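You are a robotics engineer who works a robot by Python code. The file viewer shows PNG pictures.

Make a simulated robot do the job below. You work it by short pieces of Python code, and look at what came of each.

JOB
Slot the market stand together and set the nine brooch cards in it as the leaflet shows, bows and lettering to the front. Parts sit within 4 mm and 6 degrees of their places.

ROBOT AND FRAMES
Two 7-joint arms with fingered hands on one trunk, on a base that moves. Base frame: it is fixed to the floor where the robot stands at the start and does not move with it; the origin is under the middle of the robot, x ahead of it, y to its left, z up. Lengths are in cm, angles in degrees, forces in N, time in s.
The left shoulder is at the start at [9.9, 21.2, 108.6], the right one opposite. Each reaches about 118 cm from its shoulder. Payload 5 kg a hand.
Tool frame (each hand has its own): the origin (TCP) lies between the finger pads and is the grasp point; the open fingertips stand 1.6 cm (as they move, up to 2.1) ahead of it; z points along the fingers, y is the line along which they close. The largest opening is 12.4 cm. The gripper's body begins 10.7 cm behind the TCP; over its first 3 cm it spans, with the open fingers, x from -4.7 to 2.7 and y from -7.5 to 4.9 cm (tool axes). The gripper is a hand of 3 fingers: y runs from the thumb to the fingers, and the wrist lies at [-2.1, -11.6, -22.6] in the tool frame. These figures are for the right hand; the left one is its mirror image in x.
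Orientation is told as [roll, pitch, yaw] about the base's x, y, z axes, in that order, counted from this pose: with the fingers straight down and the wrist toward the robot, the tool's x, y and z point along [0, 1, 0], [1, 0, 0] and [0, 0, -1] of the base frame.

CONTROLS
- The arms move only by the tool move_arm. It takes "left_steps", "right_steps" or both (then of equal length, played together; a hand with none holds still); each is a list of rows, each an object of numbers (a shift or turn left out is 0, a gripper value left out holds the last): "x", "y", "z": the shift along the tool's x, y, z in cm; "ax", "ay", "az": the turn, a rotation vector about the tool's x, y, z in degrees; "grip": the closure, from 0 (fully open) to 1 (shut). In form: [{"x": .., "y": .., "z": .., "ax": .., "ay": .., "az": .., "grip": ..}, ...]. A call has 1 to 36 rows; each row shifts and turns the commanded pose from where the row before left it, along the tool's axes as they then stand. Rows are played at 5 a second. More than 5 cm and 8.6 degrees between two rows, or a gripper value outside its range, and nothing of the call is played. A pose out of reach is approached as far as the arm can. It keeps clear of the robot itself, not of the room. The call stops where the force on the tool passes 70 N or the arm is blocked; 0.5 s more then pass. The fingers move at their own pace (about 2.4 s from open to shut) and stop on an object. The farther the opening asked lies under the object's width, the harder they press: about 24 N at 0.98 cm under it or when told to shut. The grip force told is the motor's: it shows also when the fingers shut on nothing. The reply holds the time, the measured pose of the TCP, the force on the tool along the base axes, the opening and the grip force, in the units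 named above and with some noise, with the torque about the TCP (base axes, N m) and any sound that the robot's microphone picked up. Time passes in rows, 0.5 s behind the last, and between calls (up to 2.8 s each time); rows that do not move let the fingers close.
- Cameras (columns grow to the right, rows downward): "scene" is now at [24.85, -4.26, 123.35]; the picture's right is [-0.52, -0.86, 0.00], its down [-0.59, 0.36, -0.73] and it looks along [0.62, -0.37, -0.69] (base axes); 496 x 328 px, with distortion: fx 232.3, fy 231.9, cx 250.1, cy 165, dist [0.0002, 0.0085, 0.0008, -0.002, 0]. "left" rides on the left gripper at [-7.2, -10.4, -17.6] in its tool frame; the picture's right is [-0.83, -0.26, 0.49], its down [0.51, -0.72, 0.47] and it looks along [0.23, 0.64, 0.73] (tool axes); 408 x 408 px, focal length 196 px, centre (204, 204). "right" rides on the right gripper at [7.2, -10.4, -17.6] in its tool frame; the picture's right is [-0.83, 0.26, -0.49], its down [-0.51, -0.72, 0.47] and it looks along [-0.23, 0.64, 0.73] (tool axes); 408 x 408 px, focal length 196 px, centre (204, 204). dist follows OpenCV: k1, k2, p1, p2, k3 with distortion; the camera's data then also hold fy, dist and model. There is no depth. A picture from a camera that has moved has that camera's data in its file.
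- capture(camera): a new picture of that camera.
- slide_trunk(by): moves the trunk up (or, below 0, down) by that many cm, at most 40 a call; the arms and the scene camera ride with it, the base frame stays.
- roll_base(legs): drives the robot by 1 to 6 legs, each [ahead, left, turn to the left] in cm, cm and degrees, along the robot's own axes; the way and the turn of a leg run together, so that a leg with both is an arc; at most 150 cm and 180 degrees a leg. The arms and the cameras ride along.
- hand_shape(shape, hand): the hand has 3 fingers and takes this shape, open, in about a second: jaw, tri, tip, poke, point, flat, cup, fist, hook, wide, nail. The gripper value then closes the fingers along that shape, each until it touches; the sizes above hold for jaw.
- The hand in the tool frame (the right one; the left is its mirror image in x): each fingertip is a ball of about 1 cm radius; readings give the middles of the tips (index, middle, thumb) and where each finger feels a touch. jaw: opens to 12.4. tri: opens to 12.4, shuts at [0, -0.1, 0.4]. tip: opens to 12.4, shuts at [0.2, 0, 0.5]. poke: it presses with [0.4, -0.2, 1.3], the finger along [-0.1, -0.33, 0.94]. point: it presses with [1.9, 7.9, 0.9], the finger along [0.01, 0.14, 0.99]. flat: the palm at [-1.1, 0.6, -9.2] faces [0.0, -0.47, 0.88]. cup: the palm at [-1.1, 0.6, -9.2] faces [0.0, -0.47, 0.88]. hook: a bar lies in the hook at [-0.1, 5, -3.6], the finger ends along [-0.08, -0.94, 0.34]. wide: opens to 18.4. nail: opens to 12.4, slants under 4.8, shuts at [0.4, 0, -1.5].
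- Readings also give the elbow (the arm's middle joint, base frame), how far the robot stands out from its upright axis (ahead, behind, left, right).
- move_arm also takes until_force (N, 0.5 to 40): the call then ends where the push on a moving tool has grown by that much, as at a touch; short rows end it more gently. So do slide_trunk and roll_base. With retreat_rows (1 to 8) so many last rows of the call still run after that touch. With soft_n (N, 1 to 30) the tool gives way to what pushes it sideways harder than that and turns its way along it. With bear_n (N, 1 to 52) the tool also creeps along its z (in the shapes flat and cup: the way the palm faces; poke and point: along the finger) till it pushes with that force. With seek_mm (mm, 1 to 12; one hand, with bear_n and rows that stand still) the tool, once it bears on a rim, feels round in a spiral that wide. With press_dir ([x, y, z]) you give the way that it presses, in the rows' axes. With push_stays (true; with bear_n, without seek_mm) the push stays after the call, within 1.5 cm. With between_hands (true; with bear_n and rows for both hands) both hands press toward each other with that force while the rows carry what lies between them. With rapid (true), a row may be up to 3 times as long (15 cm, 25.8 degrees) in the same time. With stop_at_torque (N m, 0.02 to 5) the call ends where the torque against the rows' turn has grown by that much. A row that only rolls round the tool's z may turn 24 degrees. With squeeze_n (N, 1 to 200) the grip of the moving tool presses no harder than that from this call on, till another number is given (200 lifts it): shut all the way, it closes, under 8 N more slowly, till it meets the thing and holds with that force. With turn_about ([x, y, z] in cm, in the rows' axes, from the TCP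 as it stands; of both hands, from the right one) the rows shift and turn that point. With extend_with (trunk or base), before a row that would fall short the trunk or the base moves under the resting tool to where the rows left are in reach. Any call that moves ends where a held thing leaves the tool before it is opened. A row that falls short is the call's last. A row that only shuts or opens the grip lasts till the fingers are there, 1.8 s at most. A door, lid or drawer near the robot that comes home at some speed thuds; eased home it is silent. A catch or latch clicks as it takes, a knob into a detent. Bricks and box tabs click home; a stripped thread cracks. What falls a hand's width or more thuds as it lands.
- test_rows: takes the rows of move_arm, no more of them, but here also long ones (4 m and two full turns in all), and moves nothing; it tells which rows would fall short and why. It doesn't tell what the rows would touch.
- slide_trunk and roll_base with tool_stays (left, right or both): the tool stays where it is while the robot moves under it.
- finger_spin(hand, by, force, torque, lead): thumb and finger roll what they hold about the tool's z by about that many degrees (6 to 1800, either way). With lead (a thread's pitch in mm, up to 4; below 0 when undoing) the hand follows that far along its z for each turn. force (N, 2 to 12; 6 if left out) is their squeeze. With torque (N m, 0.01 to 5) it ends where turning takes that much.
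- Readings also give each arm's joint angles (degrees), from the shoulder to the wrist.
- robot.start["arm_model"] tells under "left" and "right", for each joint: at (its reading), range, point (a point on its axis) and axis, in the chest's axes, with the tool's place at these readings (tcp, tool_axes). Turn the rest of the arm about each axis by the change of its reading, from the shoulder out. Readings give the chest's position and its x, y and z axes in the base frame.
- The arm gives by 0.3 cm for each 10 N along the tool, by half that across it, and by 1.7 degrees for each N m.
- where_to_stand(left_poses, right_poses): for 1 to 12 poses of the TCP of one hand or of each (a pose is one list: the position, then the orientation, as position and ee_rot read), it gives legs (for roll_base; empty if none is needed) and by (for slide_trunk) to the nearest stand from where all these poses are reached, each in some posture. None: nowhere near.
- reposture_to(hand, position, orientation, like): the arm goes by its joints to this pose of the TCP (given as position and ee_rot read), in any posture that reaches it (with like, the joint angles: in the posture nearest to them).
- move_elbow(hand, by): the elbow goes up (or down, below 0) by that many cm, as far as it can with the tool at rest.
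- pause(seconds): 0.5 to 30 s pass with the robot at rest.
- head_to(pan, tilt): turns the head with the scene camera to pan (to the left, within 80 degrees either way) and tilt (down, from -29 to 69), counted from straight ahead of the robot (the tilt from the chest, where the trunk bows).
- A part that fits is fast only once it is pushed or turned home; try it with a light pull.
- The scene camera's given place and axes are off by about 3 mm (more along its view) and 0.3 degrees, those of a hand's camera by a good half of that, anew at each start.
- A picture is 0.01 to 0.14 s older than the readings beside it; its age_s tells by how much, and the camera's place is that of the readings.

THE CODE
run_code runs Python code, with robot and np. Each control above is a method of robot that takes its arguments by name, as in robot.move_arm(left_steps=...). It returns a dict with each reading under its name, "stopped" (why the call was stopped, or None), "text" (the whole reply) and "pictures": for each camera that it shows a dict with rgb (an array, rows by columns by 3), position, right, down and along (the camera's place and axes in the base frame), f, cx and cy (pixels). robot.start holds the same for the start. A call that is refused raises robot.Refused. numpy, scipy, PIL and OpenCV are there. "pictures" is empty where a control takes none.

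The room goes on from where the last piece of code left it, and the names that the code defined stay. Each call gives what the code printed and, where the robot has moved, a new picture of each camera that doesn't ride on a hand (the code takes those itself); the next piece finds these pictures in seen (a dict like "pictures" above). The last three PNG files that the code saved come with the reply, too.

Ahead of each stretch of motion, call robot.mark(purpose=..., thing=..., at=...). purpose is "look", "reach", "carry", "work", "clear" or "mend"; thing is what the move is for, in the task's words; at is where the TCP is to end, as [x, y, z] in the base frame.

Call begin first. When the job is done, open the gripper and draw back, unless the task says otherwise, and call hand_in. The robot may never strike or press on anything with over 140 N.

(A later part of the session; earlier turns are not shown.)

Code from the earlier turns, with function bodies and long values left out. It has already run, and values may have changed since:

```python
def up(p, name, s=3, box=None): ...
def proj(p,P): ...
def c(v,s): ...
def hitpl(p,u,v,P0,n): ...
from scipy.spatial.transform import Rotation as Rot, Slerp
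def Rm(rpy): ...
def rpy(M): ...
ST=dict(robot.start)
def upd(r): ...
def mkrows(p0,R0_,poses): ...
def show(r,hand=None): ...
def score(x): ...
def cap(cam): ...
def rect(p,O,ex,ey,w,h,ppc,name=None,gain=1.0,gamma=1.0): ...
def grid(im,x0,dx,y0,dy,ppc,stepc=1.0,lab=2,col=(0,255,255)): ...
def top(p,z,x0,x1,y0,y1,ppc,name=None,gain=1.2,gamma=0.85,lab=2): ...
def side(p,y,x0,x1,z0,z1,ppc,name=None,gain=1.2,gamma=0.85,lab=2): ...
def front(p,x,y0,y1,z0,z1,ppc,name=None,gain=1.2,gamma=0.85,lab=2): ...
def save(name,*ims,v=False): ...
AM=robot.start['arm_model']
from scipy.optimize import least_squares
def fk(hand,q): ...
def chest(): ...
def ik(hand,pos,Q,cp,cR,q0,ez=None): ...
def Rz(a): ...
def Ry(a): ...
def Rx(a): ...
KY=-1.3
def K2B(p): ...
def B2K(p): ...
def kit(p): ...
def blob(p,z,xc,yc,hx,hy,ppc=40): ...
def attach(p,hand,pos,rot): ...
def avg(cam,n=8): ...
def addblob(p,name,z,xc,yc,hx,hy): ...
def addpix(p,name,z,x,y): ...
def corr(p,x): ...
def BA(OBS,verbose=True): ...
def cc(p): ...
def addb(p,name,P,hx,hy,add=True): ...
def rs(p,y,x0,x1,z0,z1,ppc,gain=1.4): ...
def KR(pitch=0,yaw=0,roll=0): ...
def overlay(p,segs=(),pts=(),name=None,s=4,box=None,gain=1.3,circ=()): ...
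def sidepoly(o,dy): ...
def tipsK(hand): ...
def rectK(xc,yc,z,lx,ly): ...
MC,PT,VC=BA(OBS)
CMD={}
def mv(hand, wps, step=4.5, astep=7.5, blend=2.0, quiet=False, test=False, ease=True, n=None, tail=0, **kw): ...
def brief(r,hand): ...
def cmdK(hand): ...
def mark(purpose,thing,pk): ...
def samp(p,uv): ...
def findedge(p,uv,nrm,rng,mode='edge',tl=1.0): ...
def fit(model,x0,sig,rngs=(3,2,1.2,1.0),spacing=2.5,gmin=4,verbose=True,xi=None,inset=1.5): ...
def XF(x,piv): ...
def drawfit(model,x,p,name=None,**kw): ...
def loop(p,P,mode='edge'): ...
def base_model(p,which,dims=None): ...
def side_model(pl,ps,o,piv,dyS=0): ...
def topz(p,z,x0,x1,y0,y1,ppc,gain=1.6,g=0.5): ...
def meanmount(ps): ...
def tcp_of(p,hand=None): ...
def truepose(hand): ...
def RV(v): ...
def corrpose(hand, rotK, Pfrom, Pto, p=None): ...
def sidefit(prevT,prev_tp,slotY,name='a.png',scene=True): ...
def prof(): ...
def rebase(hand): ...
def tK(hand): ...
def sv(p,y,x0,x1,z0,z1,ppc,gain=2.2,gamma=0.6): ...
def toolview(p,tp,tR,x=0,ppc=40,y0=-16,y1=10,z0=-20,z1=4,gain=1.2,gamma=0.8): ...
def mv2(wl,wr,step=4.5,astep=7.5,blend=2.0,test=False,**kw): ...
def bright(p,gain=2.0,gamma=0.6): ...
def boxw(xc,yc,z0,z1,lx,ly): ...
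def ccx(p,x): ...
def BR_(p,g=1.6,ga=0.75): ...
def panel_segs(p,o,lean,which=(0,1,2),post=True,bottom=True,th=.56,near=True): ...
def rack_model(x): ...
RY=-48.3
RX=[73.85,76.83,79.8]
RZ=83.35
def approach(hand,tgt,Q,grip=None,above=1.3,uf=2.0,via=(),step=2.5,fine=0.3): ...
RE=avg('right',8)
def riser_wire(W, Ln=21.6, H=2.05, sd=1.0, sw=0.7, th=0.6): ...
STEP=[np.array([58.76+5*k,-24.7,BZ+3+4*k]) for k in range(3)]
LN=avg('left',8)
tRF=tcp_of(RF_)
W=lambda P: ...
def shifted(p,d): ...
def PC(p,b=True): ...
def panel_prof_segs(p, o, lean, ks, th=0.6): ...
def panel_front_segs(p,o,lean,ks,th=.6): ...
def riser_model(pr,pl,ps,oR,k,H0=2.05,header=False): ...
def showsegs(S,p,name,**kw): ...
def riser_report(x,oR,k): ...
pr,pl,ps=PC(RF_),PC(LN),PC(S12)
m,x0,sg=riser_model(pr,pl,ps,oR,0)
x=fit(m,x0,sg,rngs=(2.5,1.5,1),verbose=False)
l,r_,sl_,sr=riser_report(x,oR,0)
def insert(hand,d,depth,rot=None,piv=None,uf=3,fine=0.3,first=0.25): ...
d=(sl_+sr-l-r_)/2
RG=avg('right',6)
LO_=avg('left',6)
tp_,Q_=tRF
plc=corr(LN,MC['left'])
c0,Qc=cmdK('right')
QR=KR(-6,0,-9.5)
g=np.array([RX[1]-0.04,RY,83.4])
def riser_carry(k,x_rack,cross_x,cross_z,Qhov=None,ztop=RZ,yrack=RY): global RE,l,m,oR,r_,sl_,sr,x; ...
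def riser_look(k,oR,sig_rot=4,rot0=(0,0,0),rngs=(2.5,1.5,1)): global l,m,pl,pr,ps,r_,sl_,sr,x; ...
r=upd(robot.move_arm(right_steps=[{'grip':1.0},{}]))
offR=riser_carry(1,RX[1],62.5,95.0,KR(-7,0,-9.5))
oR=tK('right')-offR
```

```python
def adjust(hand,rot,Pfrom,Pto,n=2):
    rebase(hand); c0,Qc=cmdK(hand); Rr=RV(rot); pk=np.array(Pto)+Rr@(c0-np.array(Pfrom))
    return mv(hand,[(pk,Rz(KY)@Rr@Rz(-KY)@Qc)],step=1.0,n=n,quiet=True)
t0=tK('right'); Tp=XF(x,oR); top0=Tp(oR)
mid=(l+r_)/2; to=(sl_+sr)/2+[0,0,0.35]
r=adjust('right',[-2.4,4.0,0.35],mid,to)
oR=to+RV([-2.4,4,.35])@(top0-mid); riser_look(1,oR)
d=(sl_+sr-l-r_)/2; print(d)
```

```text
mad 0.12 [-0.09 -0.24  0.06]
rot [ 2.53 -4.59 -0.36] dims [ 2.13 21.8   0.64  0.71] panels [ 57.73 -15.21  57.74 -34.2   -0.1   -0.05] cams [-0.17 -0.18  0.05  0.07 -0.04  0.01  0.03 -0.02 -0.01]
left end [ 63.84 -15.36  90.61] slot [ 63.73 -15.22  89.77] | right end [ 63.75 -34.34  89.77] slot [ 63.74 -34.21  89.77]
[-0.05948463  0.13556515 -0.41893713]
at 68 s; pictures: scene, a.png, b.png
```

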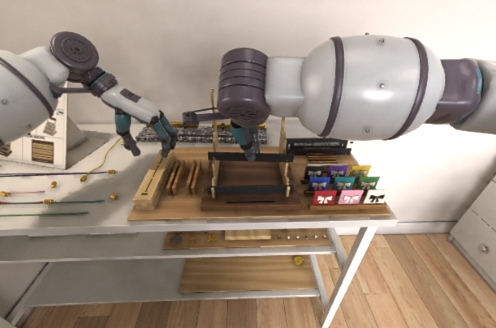

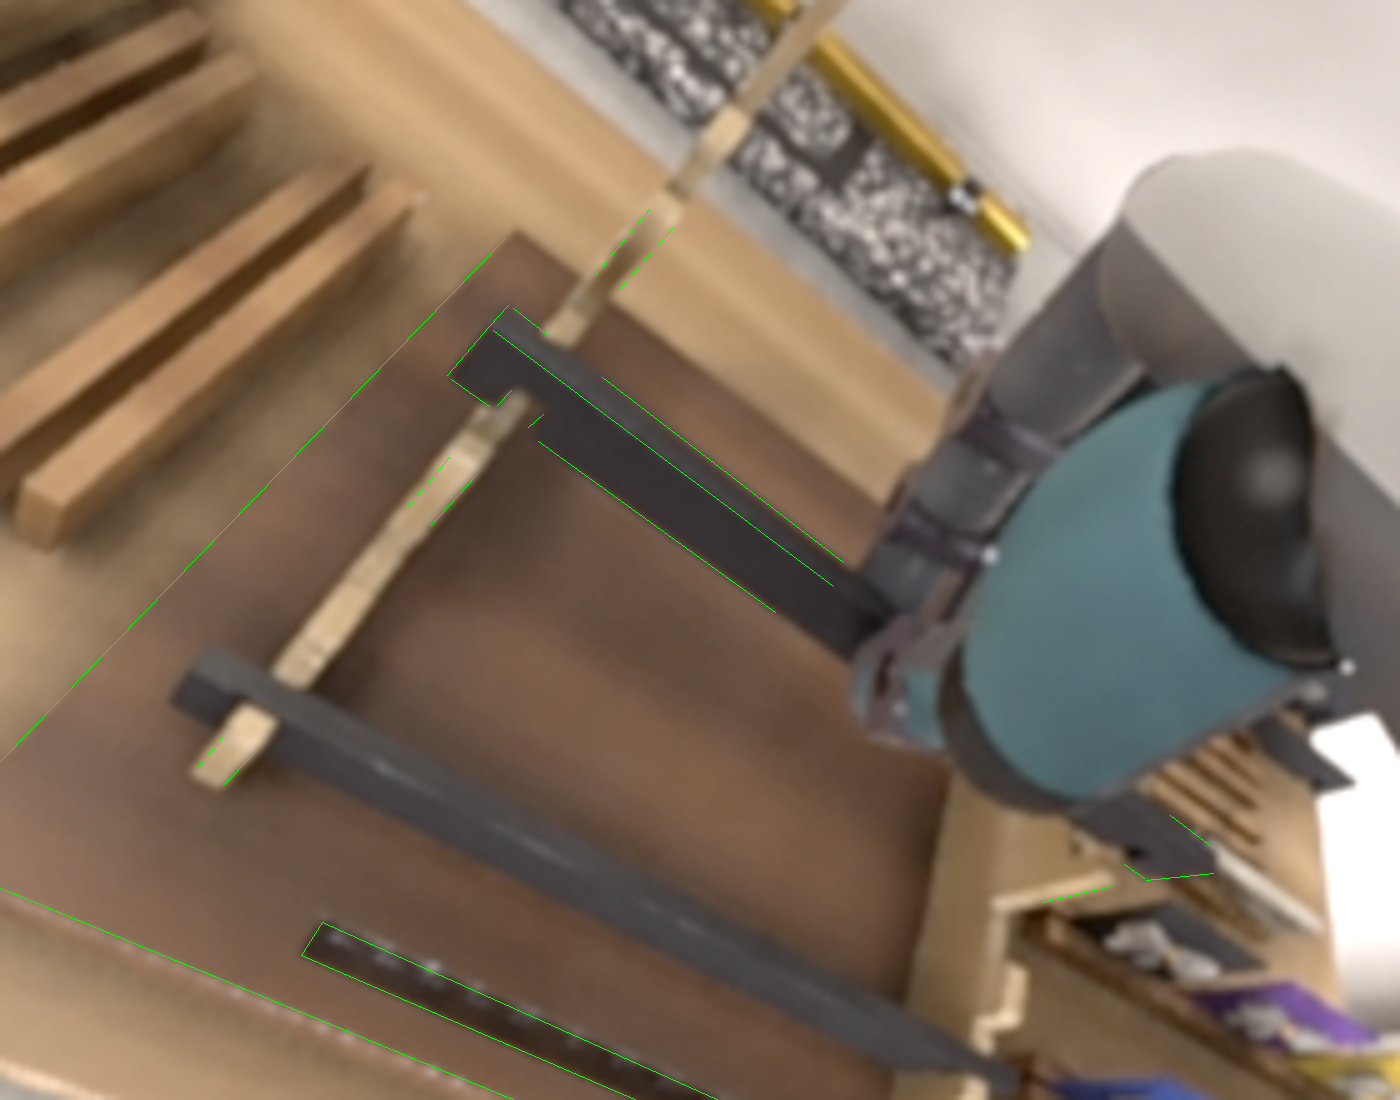

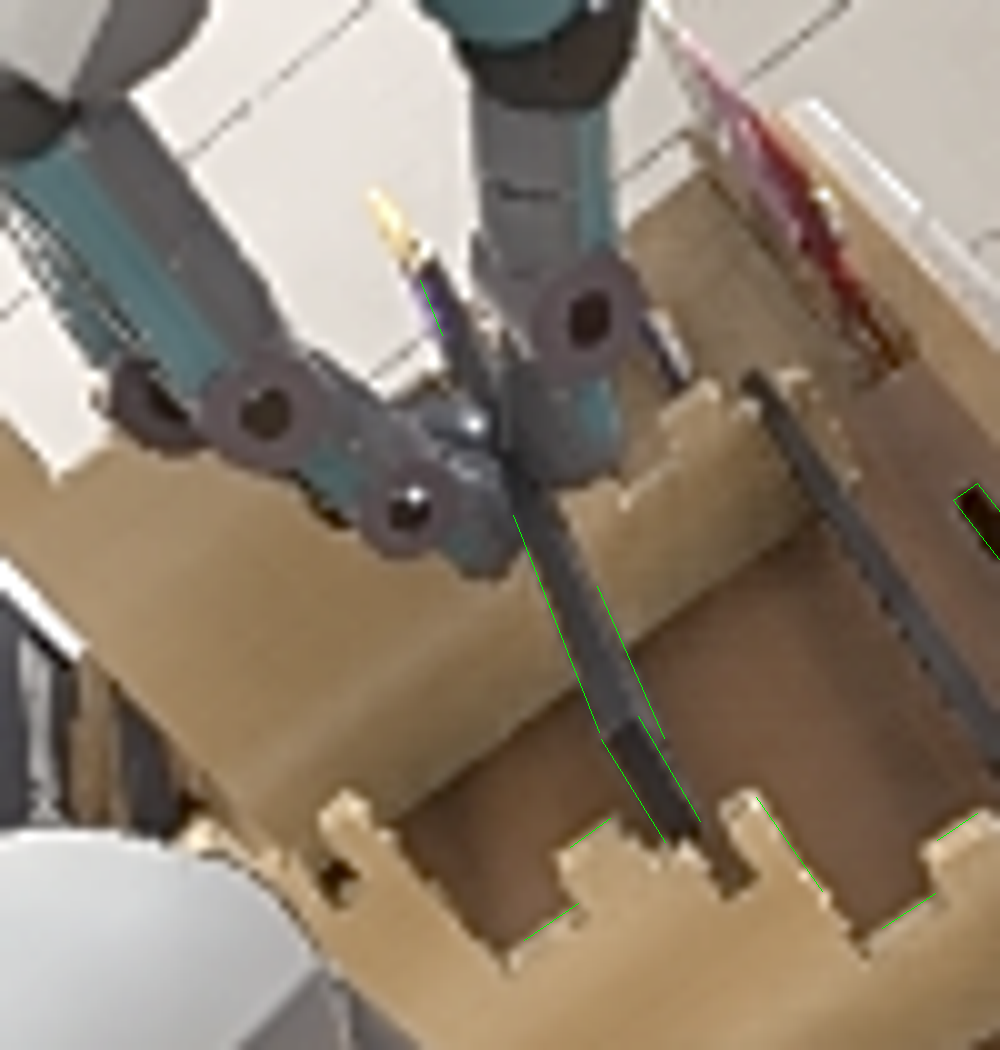

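```python
print(r['text']); print(rpy(truepose('right')[1]).round(2), rpy(CMD['right'][1]).round(2), tK('right').round(2), t0.round(2))
```

```text
time_s: 67.7
left_position: [68.54, 1.91, 90.72]
left_ee_rot: [-0.1, 0.0, -91.3]
left_wrist_force: [0.6, 0.0, 0.1]
left_moment: [0.01, 0.0, -0.01]
left_finger_gap: 5.46
left_grasp_force: 0.0
left_shape: jaw
left_fingertips: [[-0.78, 3.72, 0.55], [1.59, 3.75, 0.51], [0.1, -3.9, 0.32]]
left_joint angles: [114.9, 47.0, -65.6, 80.7, 111.3, -85.0, -57.9]
left_elbow: [32.39, 32.43, 102.86]
right_position: [63.76, -24.89, 92.37]
right_ee_rot: [-9.6, -6.9, -0.1]
right_wrist_force: [0.4, -0.3, -0.6]
right_moment: [0.01, 0.0, -0.03]
right_finger_gap: 0.19
right_grasp_force: 24.2
right_shape: jaw
right_fingertips: [[0.73, 1.03, 0.51], [-1.58, 0.97, 0.53], [-0.03, -1.06, 0.32]]
right_touch: [[0.78, 0.22, 0.4], [-1.53, 0.21, 0.45], [0.01, -0.44, 0.31]]
right_joint angles: [-47.1, 146.5, 88.7, 114.8, 51.2, -91.6, 78.1]
right_elbow: [39.36, -66.07, 113.17]
right joints allow a turn about the tool's z of: [0.0, -100.0]
trunk travel left (down, up): [-27.3, 29.0]
robot x, y, heading: [-12.49, -22.06, -0.1]
stands out: [88.8, 29.7, 63.0, 52.0]
chest position: [-4.01, -21.77, 109.62]
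chest axes: [[0.8065, 0.0018, -0.5913], [-0.0022, 1.0, 0.0], [0.5913, 0.0013, 0.8065]]
head pan, tilt: [-3.0, 35.9]
[-9.5  -6.8  -0.25] [-11.89  -2.7    0.23] [ 63.63 -24.96  92.49] [ 63.95 -24.9   92.42]
at 68 s; pictures: none, as the robot has not moved
```

```python
cp,cR=chest(); q0=np.array(ST['right_joint angles']); pt,Qt=CMD['right']
def ik_el(hand,pos,Q,cp,cR,q0,ez):
    def f(q):
        p,Rr,pts=fk(hand,q); return np.r_[cp+cR@p-pos,30*Rot.from_matrix((cR@Rr).T@Q).as_rotvec(),0.3*((cp+cR@pts[3])[2]-ez)]
    s=least_squares(f,q0); return s.x,np.linalg.norm(s.fun[:6]),cp+cR@fk(hand,s.x)[2][3]
for sh in [(0,0,0),(0,8,0)]:
    print('chest shift',sh)
    for ez in (135,128,120,113,105,97,90):
        q,e,el=ik_el('right',pt,Qt,cp+sh,cR,q0,ez); print(ez,q.round(0),round(e,2),el.round(0))
print(robot.test_rows(right_steps=[{}])['text'])
print(robot.test_rows(right_steps=mkrows(*truepose('right'),[(pt,Qt)]))['text'])
```

```text
chest shift (0, 0, 0)
135 [-15. 158.  51. 111.  73. -64.  89.] 0.0 [ 35. -58. 135.]
128 [-25. 153.  64. 111.  67. -75.  84.] 0.0 [ 37. -62. 128.]
120 [-37. 149.  78. 111.  61. -85.  79.] 0.0 [ 39. -64. 120.]
113 [-48. 148.  90. 111.  55. -94.  74.] 0.0 [ 40. -65. 113.]
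105 [ -60.  149.  104.  111.   47. -102.   67.] 0.0 [ 41. -64. 105.]
97 [ -71.  153.  118.  111.   38. -110.   58.] 0.0 [ 40. -61.  97.]
90 [ -80.  159.  130.  111.   27. -116.   48.] 0.0 [ 40. -57.  90.]
chest shift (0, 8, 0)
135 [-12. 151.  46. 115.  70. -61.  85.] 0.0 [ 32. -56. 135.]
128 [-22. 144.  60. 115.  65. -71.  80.] 0.0 [ 33. -60. 128.]
120 [-35. 140.  75. 115.  60. -82.  75.] 0.0 [ 35. -63. 120.]
113 [-47. 139.  89. 115.  55. -90.  70.] 0.0 [ 36. -64. 113.]
105 [-60. 140. 105. 115.  48. -99.  63.] 0.0 [ 36. -63. 105.]
97 [ -73.  144.  121.  115.   40. -107.   55.] 0.0 [ 37. -60.  97.]
90 [ -82.  150.  133.  115.   31. -113.   45.] 0.0 [ 37. -56.  90.]
every row is in reach
right fingertips at the last pose, as now bent (base frame): [[64.8, -24.2, 91.9], [64.7, -26.4, 92.3], [62.7, -24.9, 92.0]]
right hand would fall short: row 1 (row 1: joint 2 at its end (1 is at the shoulder); short by 0.3 cm and 4.0 degrees; another posture of the arm reaches the last pose; with extend_with the robot looks for a place from which the rows are in reach)
right fingertips at the last pose, as now bent (base frame): [[65.0, -24.0, 91.7], [65.0, -26.3, 92.2], [63.0, -24.8, 92.0]]
at 68 s; pictures: scene
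```

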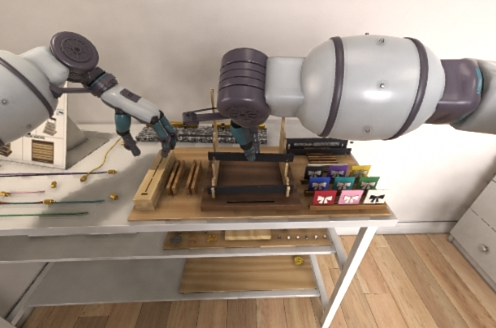

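```python
PR=[((68.8,-24.7,95),KR(-5,0,-10)),((70.25,-18.5,100),KR(0,0)),((60.25,-18.5,91),KR(0,0)),((73.75,-24.7,109),KR(0,0)),((56.1,-24.7,85),KR(-5,0)),((54.7,-55,86.5),KR(0,0)),((54.7,-42,86.5),KR(0,0)),((79.8,-43,83.5),KR(-20,0))]
PL=[((59.5,-24.7,87.5),KR(-20,0)),((59.5,-24.7,88),KR(-38,0)),((64.5,-24.7,92),KR(-38,0)),((70.25,-24.7,96),KR(0,0)),((67.3,1.8,82),KR(0,-90))]
for sh in [(0,10,0),(0,15,0),(0,20,0),(-4,15,0)]:
    print(sh)
    for hand,PP in (('right',PR),('left',PL)):
        out=[]
        for pos,Q in PP:
            best=None
            for ez in (104,112,120,126):
                q,e,el=ik_el(hand,K2B(pos),Q,cp+sh,cR,np.array(ST[hand+'_joint angles']) if hand=='right' else np.array([120,30,-75,105,60,-85,70.]),ez)
                lo,hi=np.array(AM[hand]['range']).T; mm=np.minimum(q-lo,hi-q)
                if e<0.1 and (best is None or mm.min()>best[0]): best=(mm.min(),mm.argmin()+1,ez)
            out.append('%d(j%d,%d)'%best if best else 'none')
        print('  ',hand,out)
```

```text
(0, 10, 0)
   right ['9(j2,112)', '3(j2,120)', '9(j2,112)', '5(j2,120)', '13(j4,112)', '-1(j1,112)', '15(j4,120)', '21(j1,112)']
   left ['26(j4,120)', '20(j6,120)', '25(j6,120)', '28(j1,120)', '46(j6,104)']
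(0, 15, 0)
   right ['14(j2,112)', '8(j2,120)', '15(j2,112)', '10(j2,120)', '13(j4,112)', '25(j4,104)', '17(j4,120)', '22(j1,112)']
   left ['28(j1,120)', '19(j1,126)', '24(j6,120)', '29(j1,120)', '48(j6,104)']
(0, 20, 0)
   right ['18(j1,112)', '13(j2,120)', '19(j2,120)', '14(j2,120)', '13(j4,112)', '29(j4,104)', '19(j4,112)', '24(j1,112)']
   left ['27(j2,120)', '19(j6,120)', '24(j6,120)', '27(j2,120)', '50(j6,104)']
(-4, 15, 0)
   right ['11(j2,112)', '6(j2,120)', '13(j2,112)', '7(j2,120)', '19(j4,112)', '30(j4,104)', '22(j4,120)', '21(j1,112)']
   left ['28(j1,120)', '24(j6,120)', '28(j1,120)', '30(j6,112)', '46(j6,104)']
at 68 s; pictures: none, as the robot has not moved
```

```python
top_rel=XF(x,oR)(oR)-tK('right'); mid_rel=(l+r_)/2-tK('right')
rebase('right'); c0,Qc=cmdK('right'); mark('carry','riser',c0+[0,0,1.3])
r=mv('right',[(c0+[-0.1,-0.2,1.3],Qc)],step=1.0,n=2)
r=upd(robot.roll_base(legs=[[0,17,0]],tool_stays='both')); brief(r,'right'); brief(r,'left'); print(r['right_joint angles'],r['left_joint angles'],r['left_elbow'],r['robot x, y, heading'])
r=upd(robot.head_to(pan=-20,tilt=35))
print(tK('right').round(2),rpy(truepose('right')[1]).round(2))
t1=tK('right'); rebase('right'); rebase('left')
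to=(sl_+sr)/2+[0,0,0.4]
r=adjust('right',[-2.45,4.3,0.35],t1+mid_rel,to,n=3); brief(r,'right')
oR=to+RV([-2.45,4.3,.35])@(top_rel-mid_rel); riser_look(1,oR)
d=(sl_+sr-l-r_)/2; print(d)
```

```text
right K [ 63.61 -25.14  93.74] rot [-9.6, -6.9, -0.1] F [0.0, -0.5, -1.1] M [-0.02, -0.01, 0.03] gap 0.19 gf 23.9 t 68.4 stop None ['right_touch: [[0.77, 0.24, 0.44], [-1.44, 0.18, 0.51], [0.02, -0.43, 0.32]]']
right K [ 63.66 -25.2   93.63] rot [-9.8, -6.6, -0.6] F [0.2, 0.2, 0.5] M [0.02, -0.04, 0.02] gap 0.2 gf 24.0 t 72.6 stop None ['right_touch: [[0.95, 0.21, 0.42], [-1.44, 0.11, 0.44], [-0.04, -0.49, 0.3]]']
left K [67.91  1.84 90.76] rot [0.0, 0.0, -91.4] F [-0.1, 1.3, -0.5] M [-0.02, -0.01, 0.01] gap 5.46 gf 0.1 t 72.6 stop None []
[-47.8, 126.3, 89.9, 119.9, 52.0, -83.5, 65.9] [115.2, 34.9, -67.9, 83.1, 105.5, -78.5, -45.6] [38.32, 41.05, 102.65] [-12.08, -4.58, 0.1]
[ 63.65 -25.21  93.81] [-9.66 -6.42 -0.84]
right K [ 63.85 -24.72  92.36] rot [-12.3, -2.4, -0.2] F [0.3, 0.4, -0.1] M [-0.03, 0.0, 0.0] gap 0.21 gf 24.1 t 74.7 stop None ['right_touch: [[0.98, 0.2, 0.39], [-1.48, 0.19, 0.45], [-0.04, -0.43, 0.3]]']
mad 0.13 [-0.13 -0.1  -0.07]
rot [-0.77 -0.97 -1.17] dims [ 2.13 21.8   0.65  0.69] panels [ 57.71 -15.21  57.69 -34.21   0.04  -0.3 ] cams [ 0.04 -0.12  0.02  0.14 -0.06  0.    0.02  0.02 -0.03]
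left end [ 63.83 -15.35  89.98] slot [ 63.71 -15.2   89.77] | right end [ 63.44 -34.34  90.23] slot [ 63.69 -34.25  89.77]
[ 0.07198752  0.12003229 -0.33463253]
at 75 s; pictures: scene, a.png, b.png
```

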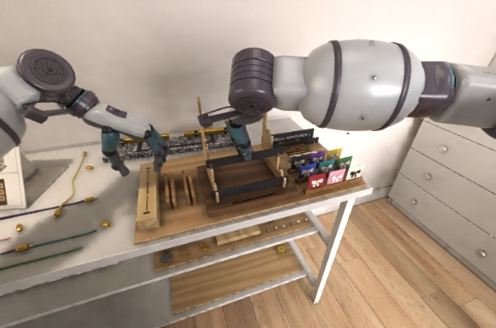

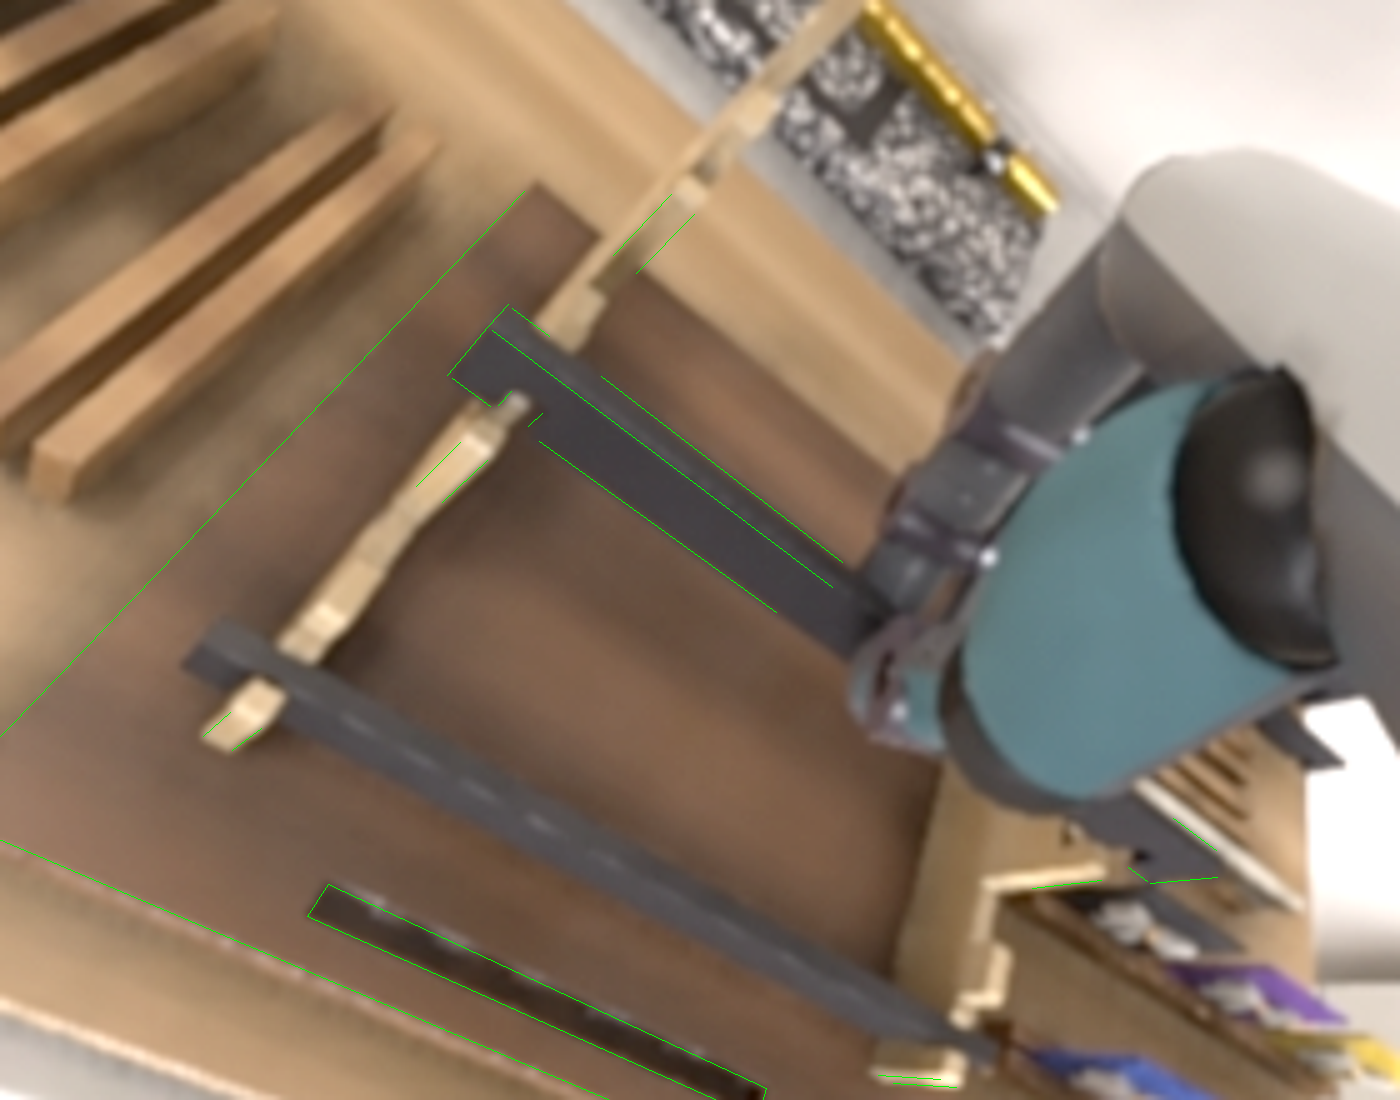

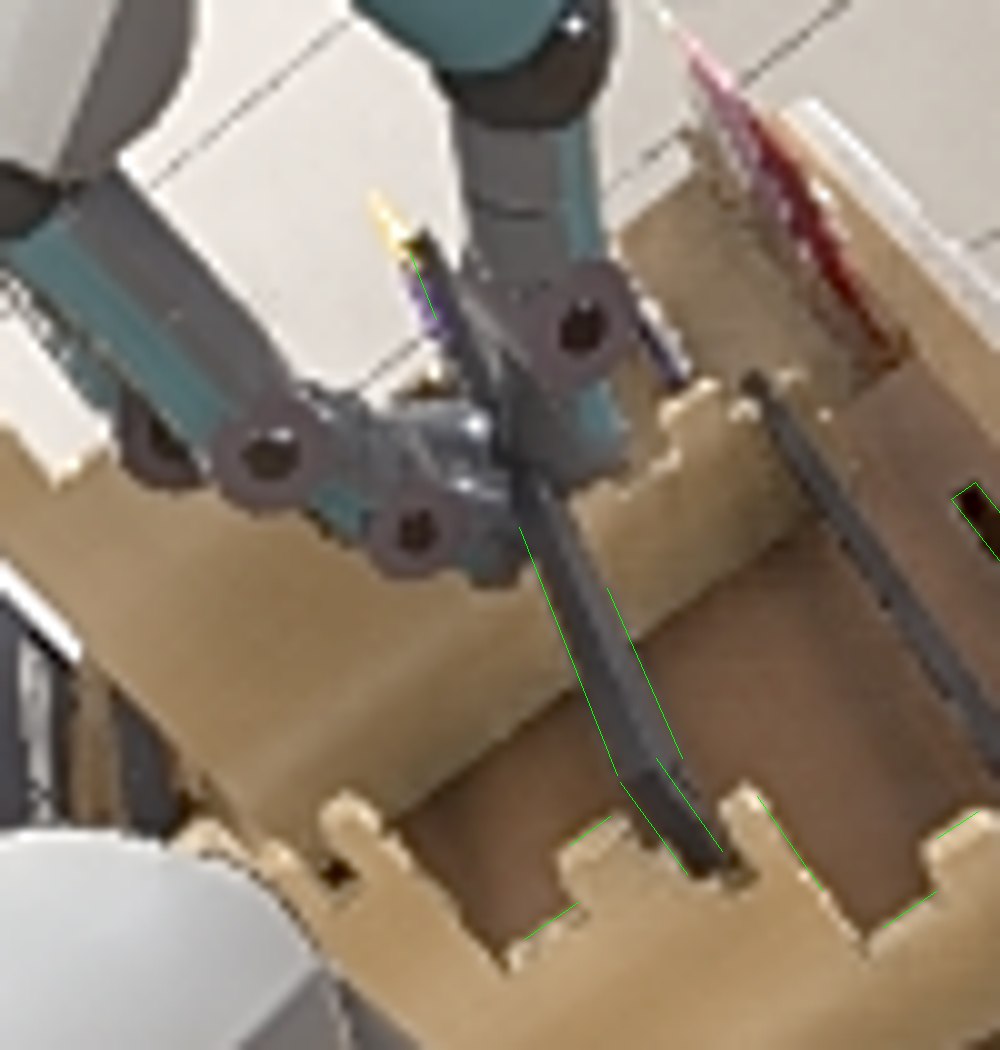

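```python
Qold=Rm([-9.5,-6.8,-0.25]); Qnew=truepose('right')[1]; print(rpy(Qnew).round(2))
D=Rz(-KY)@Qnew@Qold.T@Rz(KY); print('predicted rot',Rot.from_matrix(D@RV([2.5,-4.57,-0.37])).as_rotvec(degrees=True).round(2))
Sg=m(x)
for si in np.unique(fit.SI)[:14]: print(si,fit.e[fit.SI==si].mean().round(2),(fit.SI==si).sum(),end=' | ')
save('a.png',top(pl,92.2,59,68,-38,-11,55,None,1,1,lab=1),top(ps,92.2,59,68,-38,-11,55,None,1,1,lab=1),top(pr,92.2,59,68,-38,-11,55,None,1,1,lab=1),v=True)
```

```text
[-12.14  -2.41  -0.44]
predicted rot [-0.23 -0.24 -0.76]
0 0.12 3 | 1 0.09 22 | 2 -0.04 24 | 3 0.01 22 | 4 -0.27 3 | 5 -0.09 4 | 6 0.36 2 | 7 -0.24 1 | 9 -0.0 4 | 11 0.15 4 | 12 -1.03 2 | 13 0.06 2 | 14 -0.46 1 | 15 0.2 4 |
at 75 s; pictures: a.png
```

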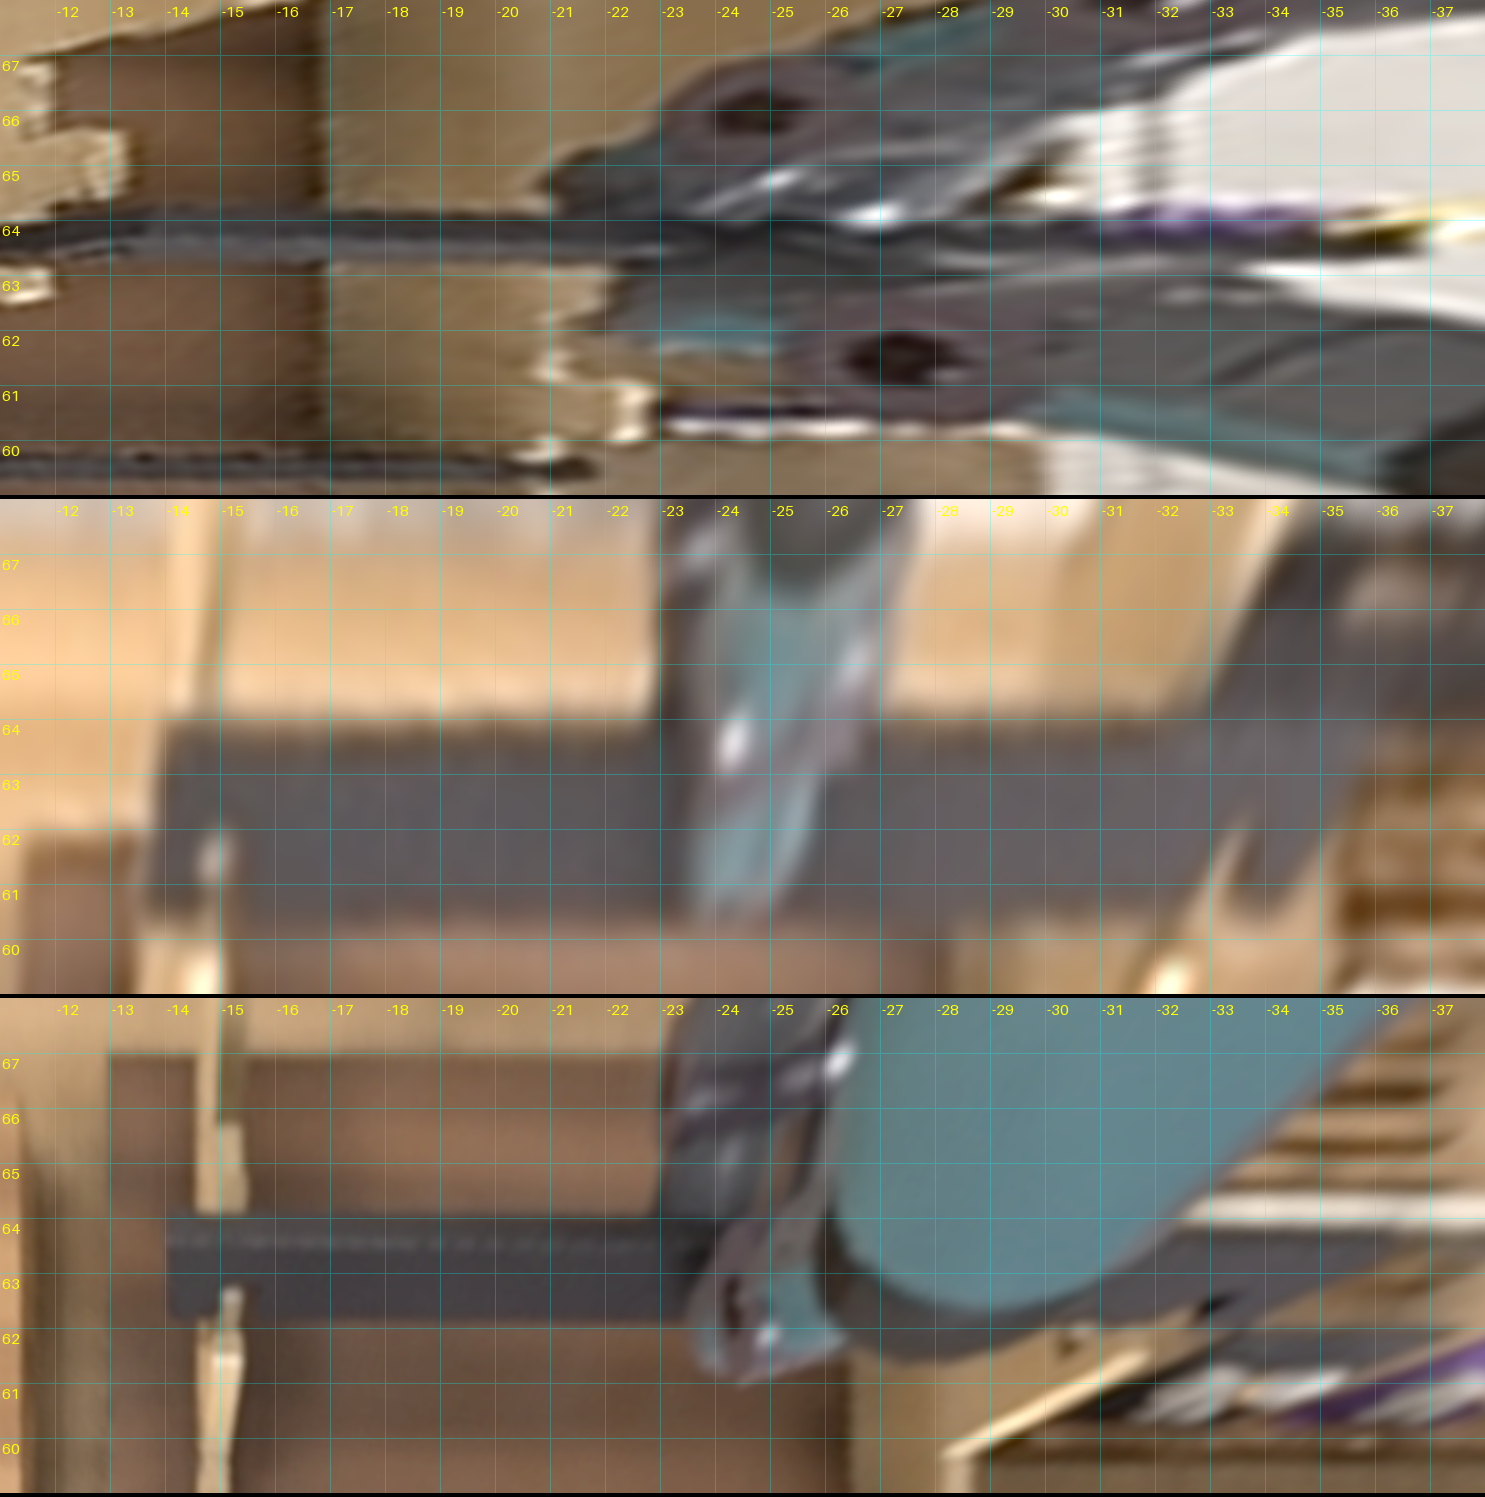

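```python
def insert(hand,d,depth,rot=None,piv=None,uf=3,fine=0.3):
    rebase(hand); c0,Qc=cmdK(hand); p0,Q0=CMD[hand]; z0=c0[2]; d=np.array([d[0],d[1],0.])
    if rot is not None:
        Rr=RV(rot); c0=np.array(piv)+Rr@(c0-np.array(piv)); Qc=Rz(KY)@Rr@Rz(-KY)@Qc
    n=int(np.ceil((depth-0.2)/fine)); zs=np.r_[0,0.08,0.2,np.linspace(0.2,depth,n+1)[1:]]
    ps_=[(K2B(c0+d-[0,0,z]),Qc) for z in zs]
    r=upd(robot.move_arm(**{hand+'_steps':mkrows(p0,Q0,ps_)},until_force=uf)); rebase(hand)
    t=tK(hand); print(hand,'went down',round(z0-t[2],2),'of',round(depth,2),'at',t.round(2),'aim',(c0+d)[:2].round(2),'F',r[hand+'_wrist_force'],'M',r[hand+'_moment'],'stopped',r['stopped'] and r['stopped'][:60],'gap',r[hand+'_finger_gap'],[l for l in r['text'].split('\n') if 'sound' in l.lower() or 'click' in l.lower() or 'short' in l.lower()])
    return r,z0-t[2]
r,dz=insert('right',[0.05,0.11],0.35+2.12+0.4,rot=[0.45,0.5,0.9],piv=(l+r_)/2)
RG=avg('right',6); LO_=avg('left',6)
up(BR_(RG),'a.png',5,(20,120,300,340)); up(BR_(LO_),'b.png',10,(160,70,275,175))
```

```text
right went down 2.07 of 2.87 at [ 63.85 -24.52  90.26] aim [ 63.93 -24.69] F [-0.2, -0.2, 0.0] M [0.02, 0.01, 0.04] stopped stopped in row 11 (right hand): the force on the tool change gap 0.19 []
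at 77 s; pictures: scene, a.png, b.png
```

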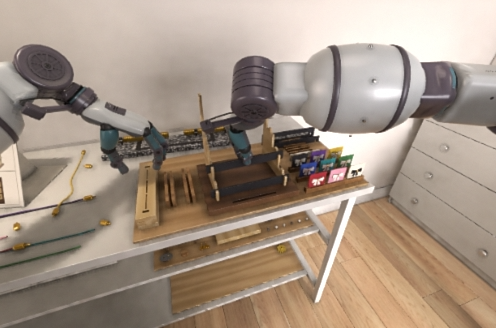

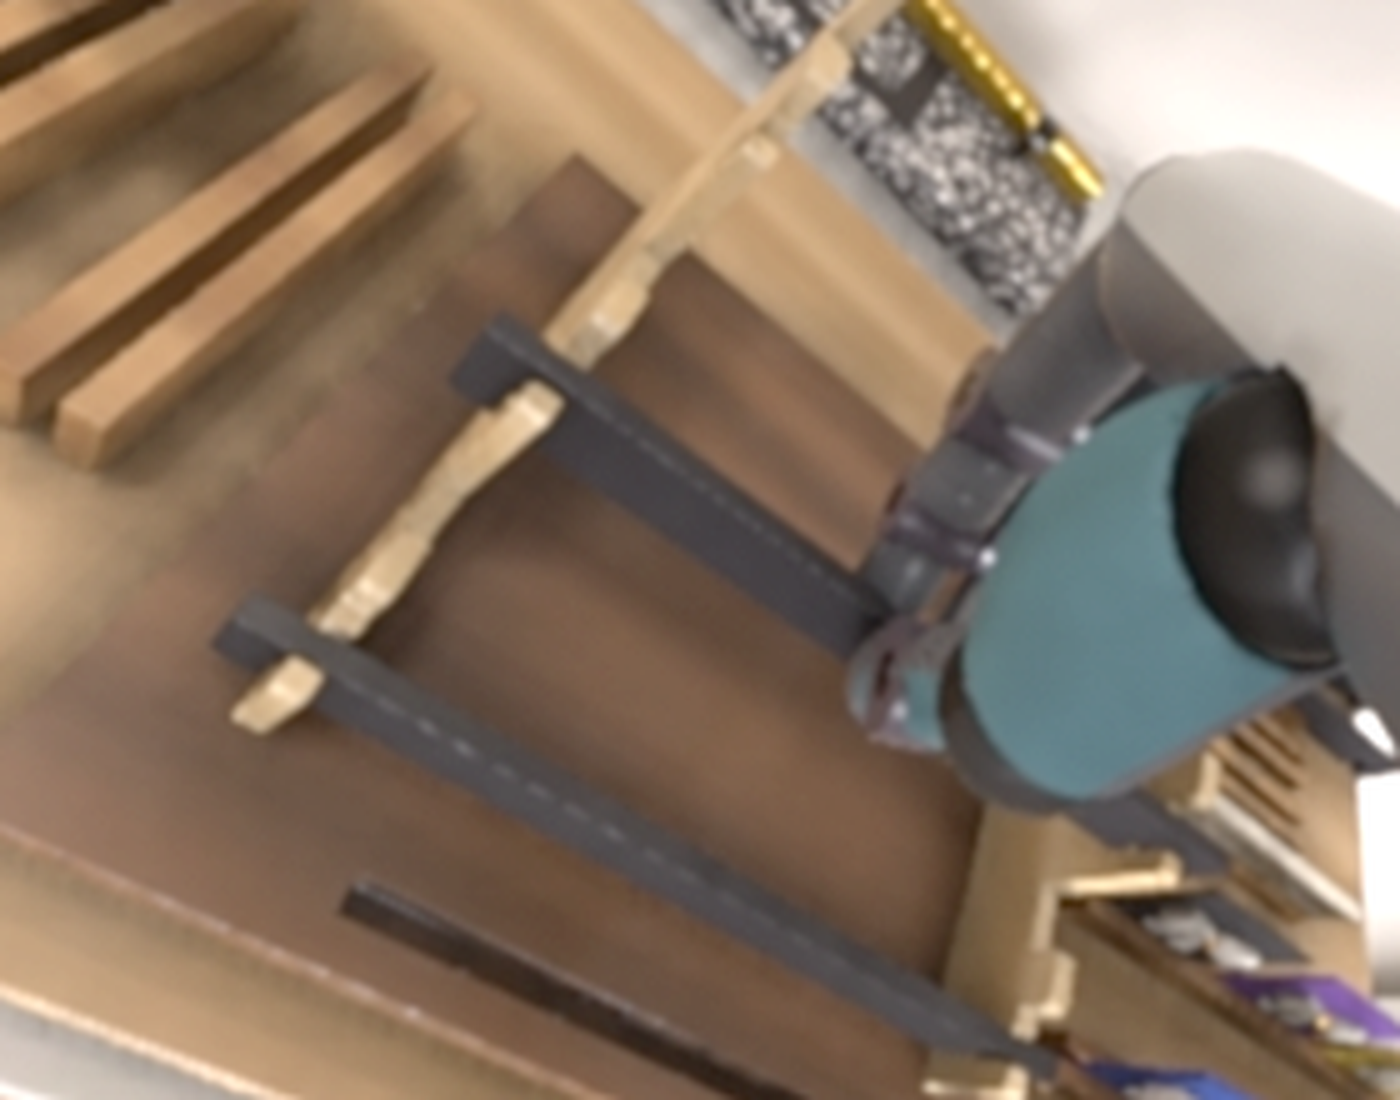

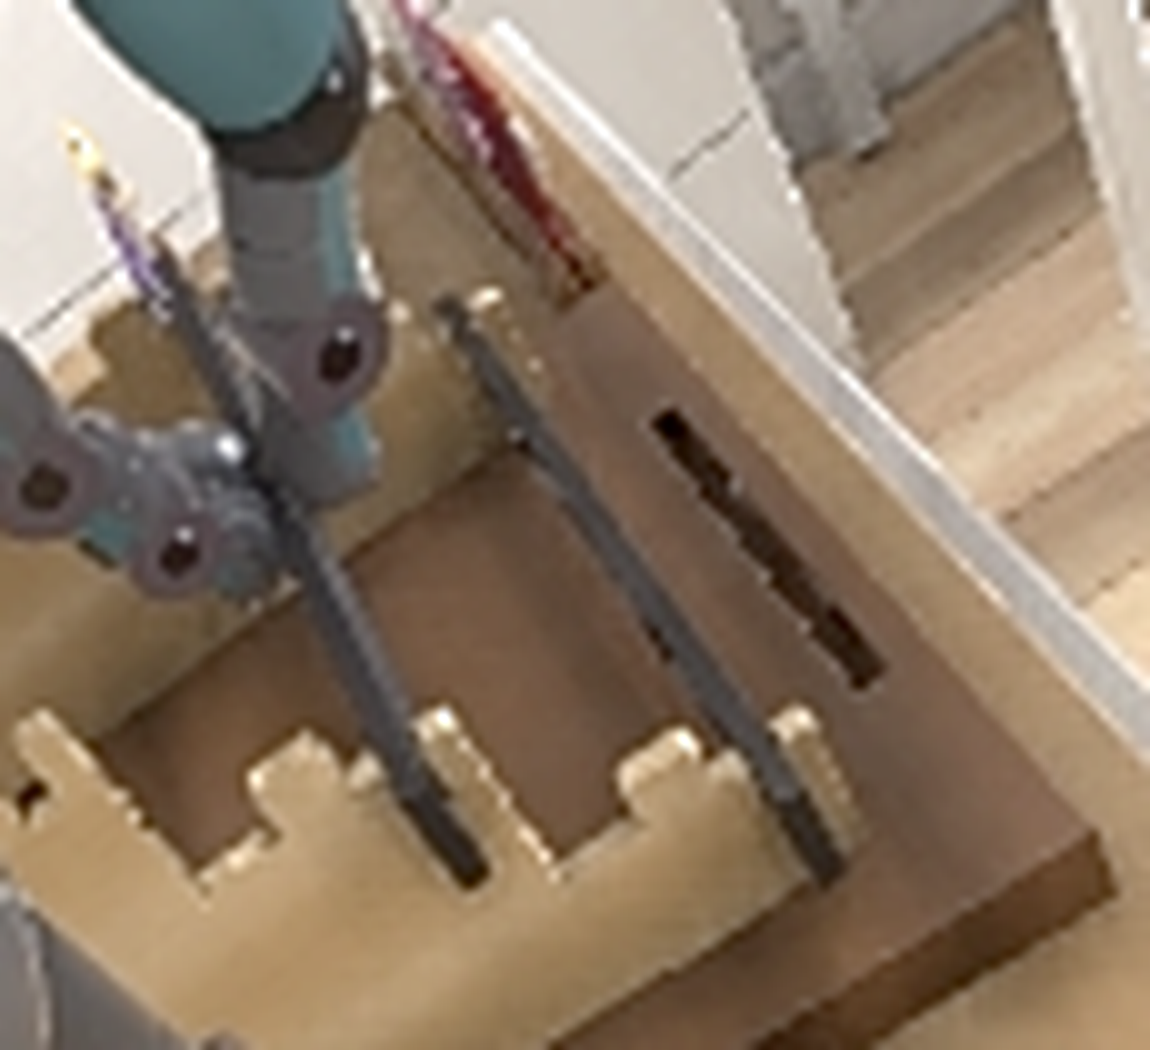

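```python
r,dz=insert('right',[0.0,-0.08],0.95,uf=7,fine=0.2)
oR=np.array([63.72,-24.7,89.55]); riser_look(1,oR); print(XF(x,oR)(oR+[0,9.5,0]).round(2),XF(x,oR)(oR+[0,-9.5,0]).round(2))
```

```text
right went down 0.61 of 0.95 at [ 63.82 -24.7   89.64] aim [ 63.85 -24.6 ] F [0.2, -0.1, 4.1] M [-0.02, 0.02, -0.01] stopped None gap 0.19 []
mad 0.15 [ 0.19  0.06 -0.03]
rot [1.35 0.94 0.66] dims [ 2.13 21.8   0.65  0.75] panels [ 57.77 -15.22  57.72 -34.22  -0.59  -0.51] cams [-0.14 -0.19 -0.1  -0.02  0.01  0.01 -0.06  0.03 -0.05]
left end [ 63.76 -15.1   87.62] slot [ 63.77 -15.3   89.77] | right end [ 63.98 -34.09  87.17] slot [ 63.72 -34.28  89.77]
[ 63.8  -15.15  89.75] [ 64.01 -34.14  89.3 ]
at 79 s; pictures: scene, a.png, b.png
```

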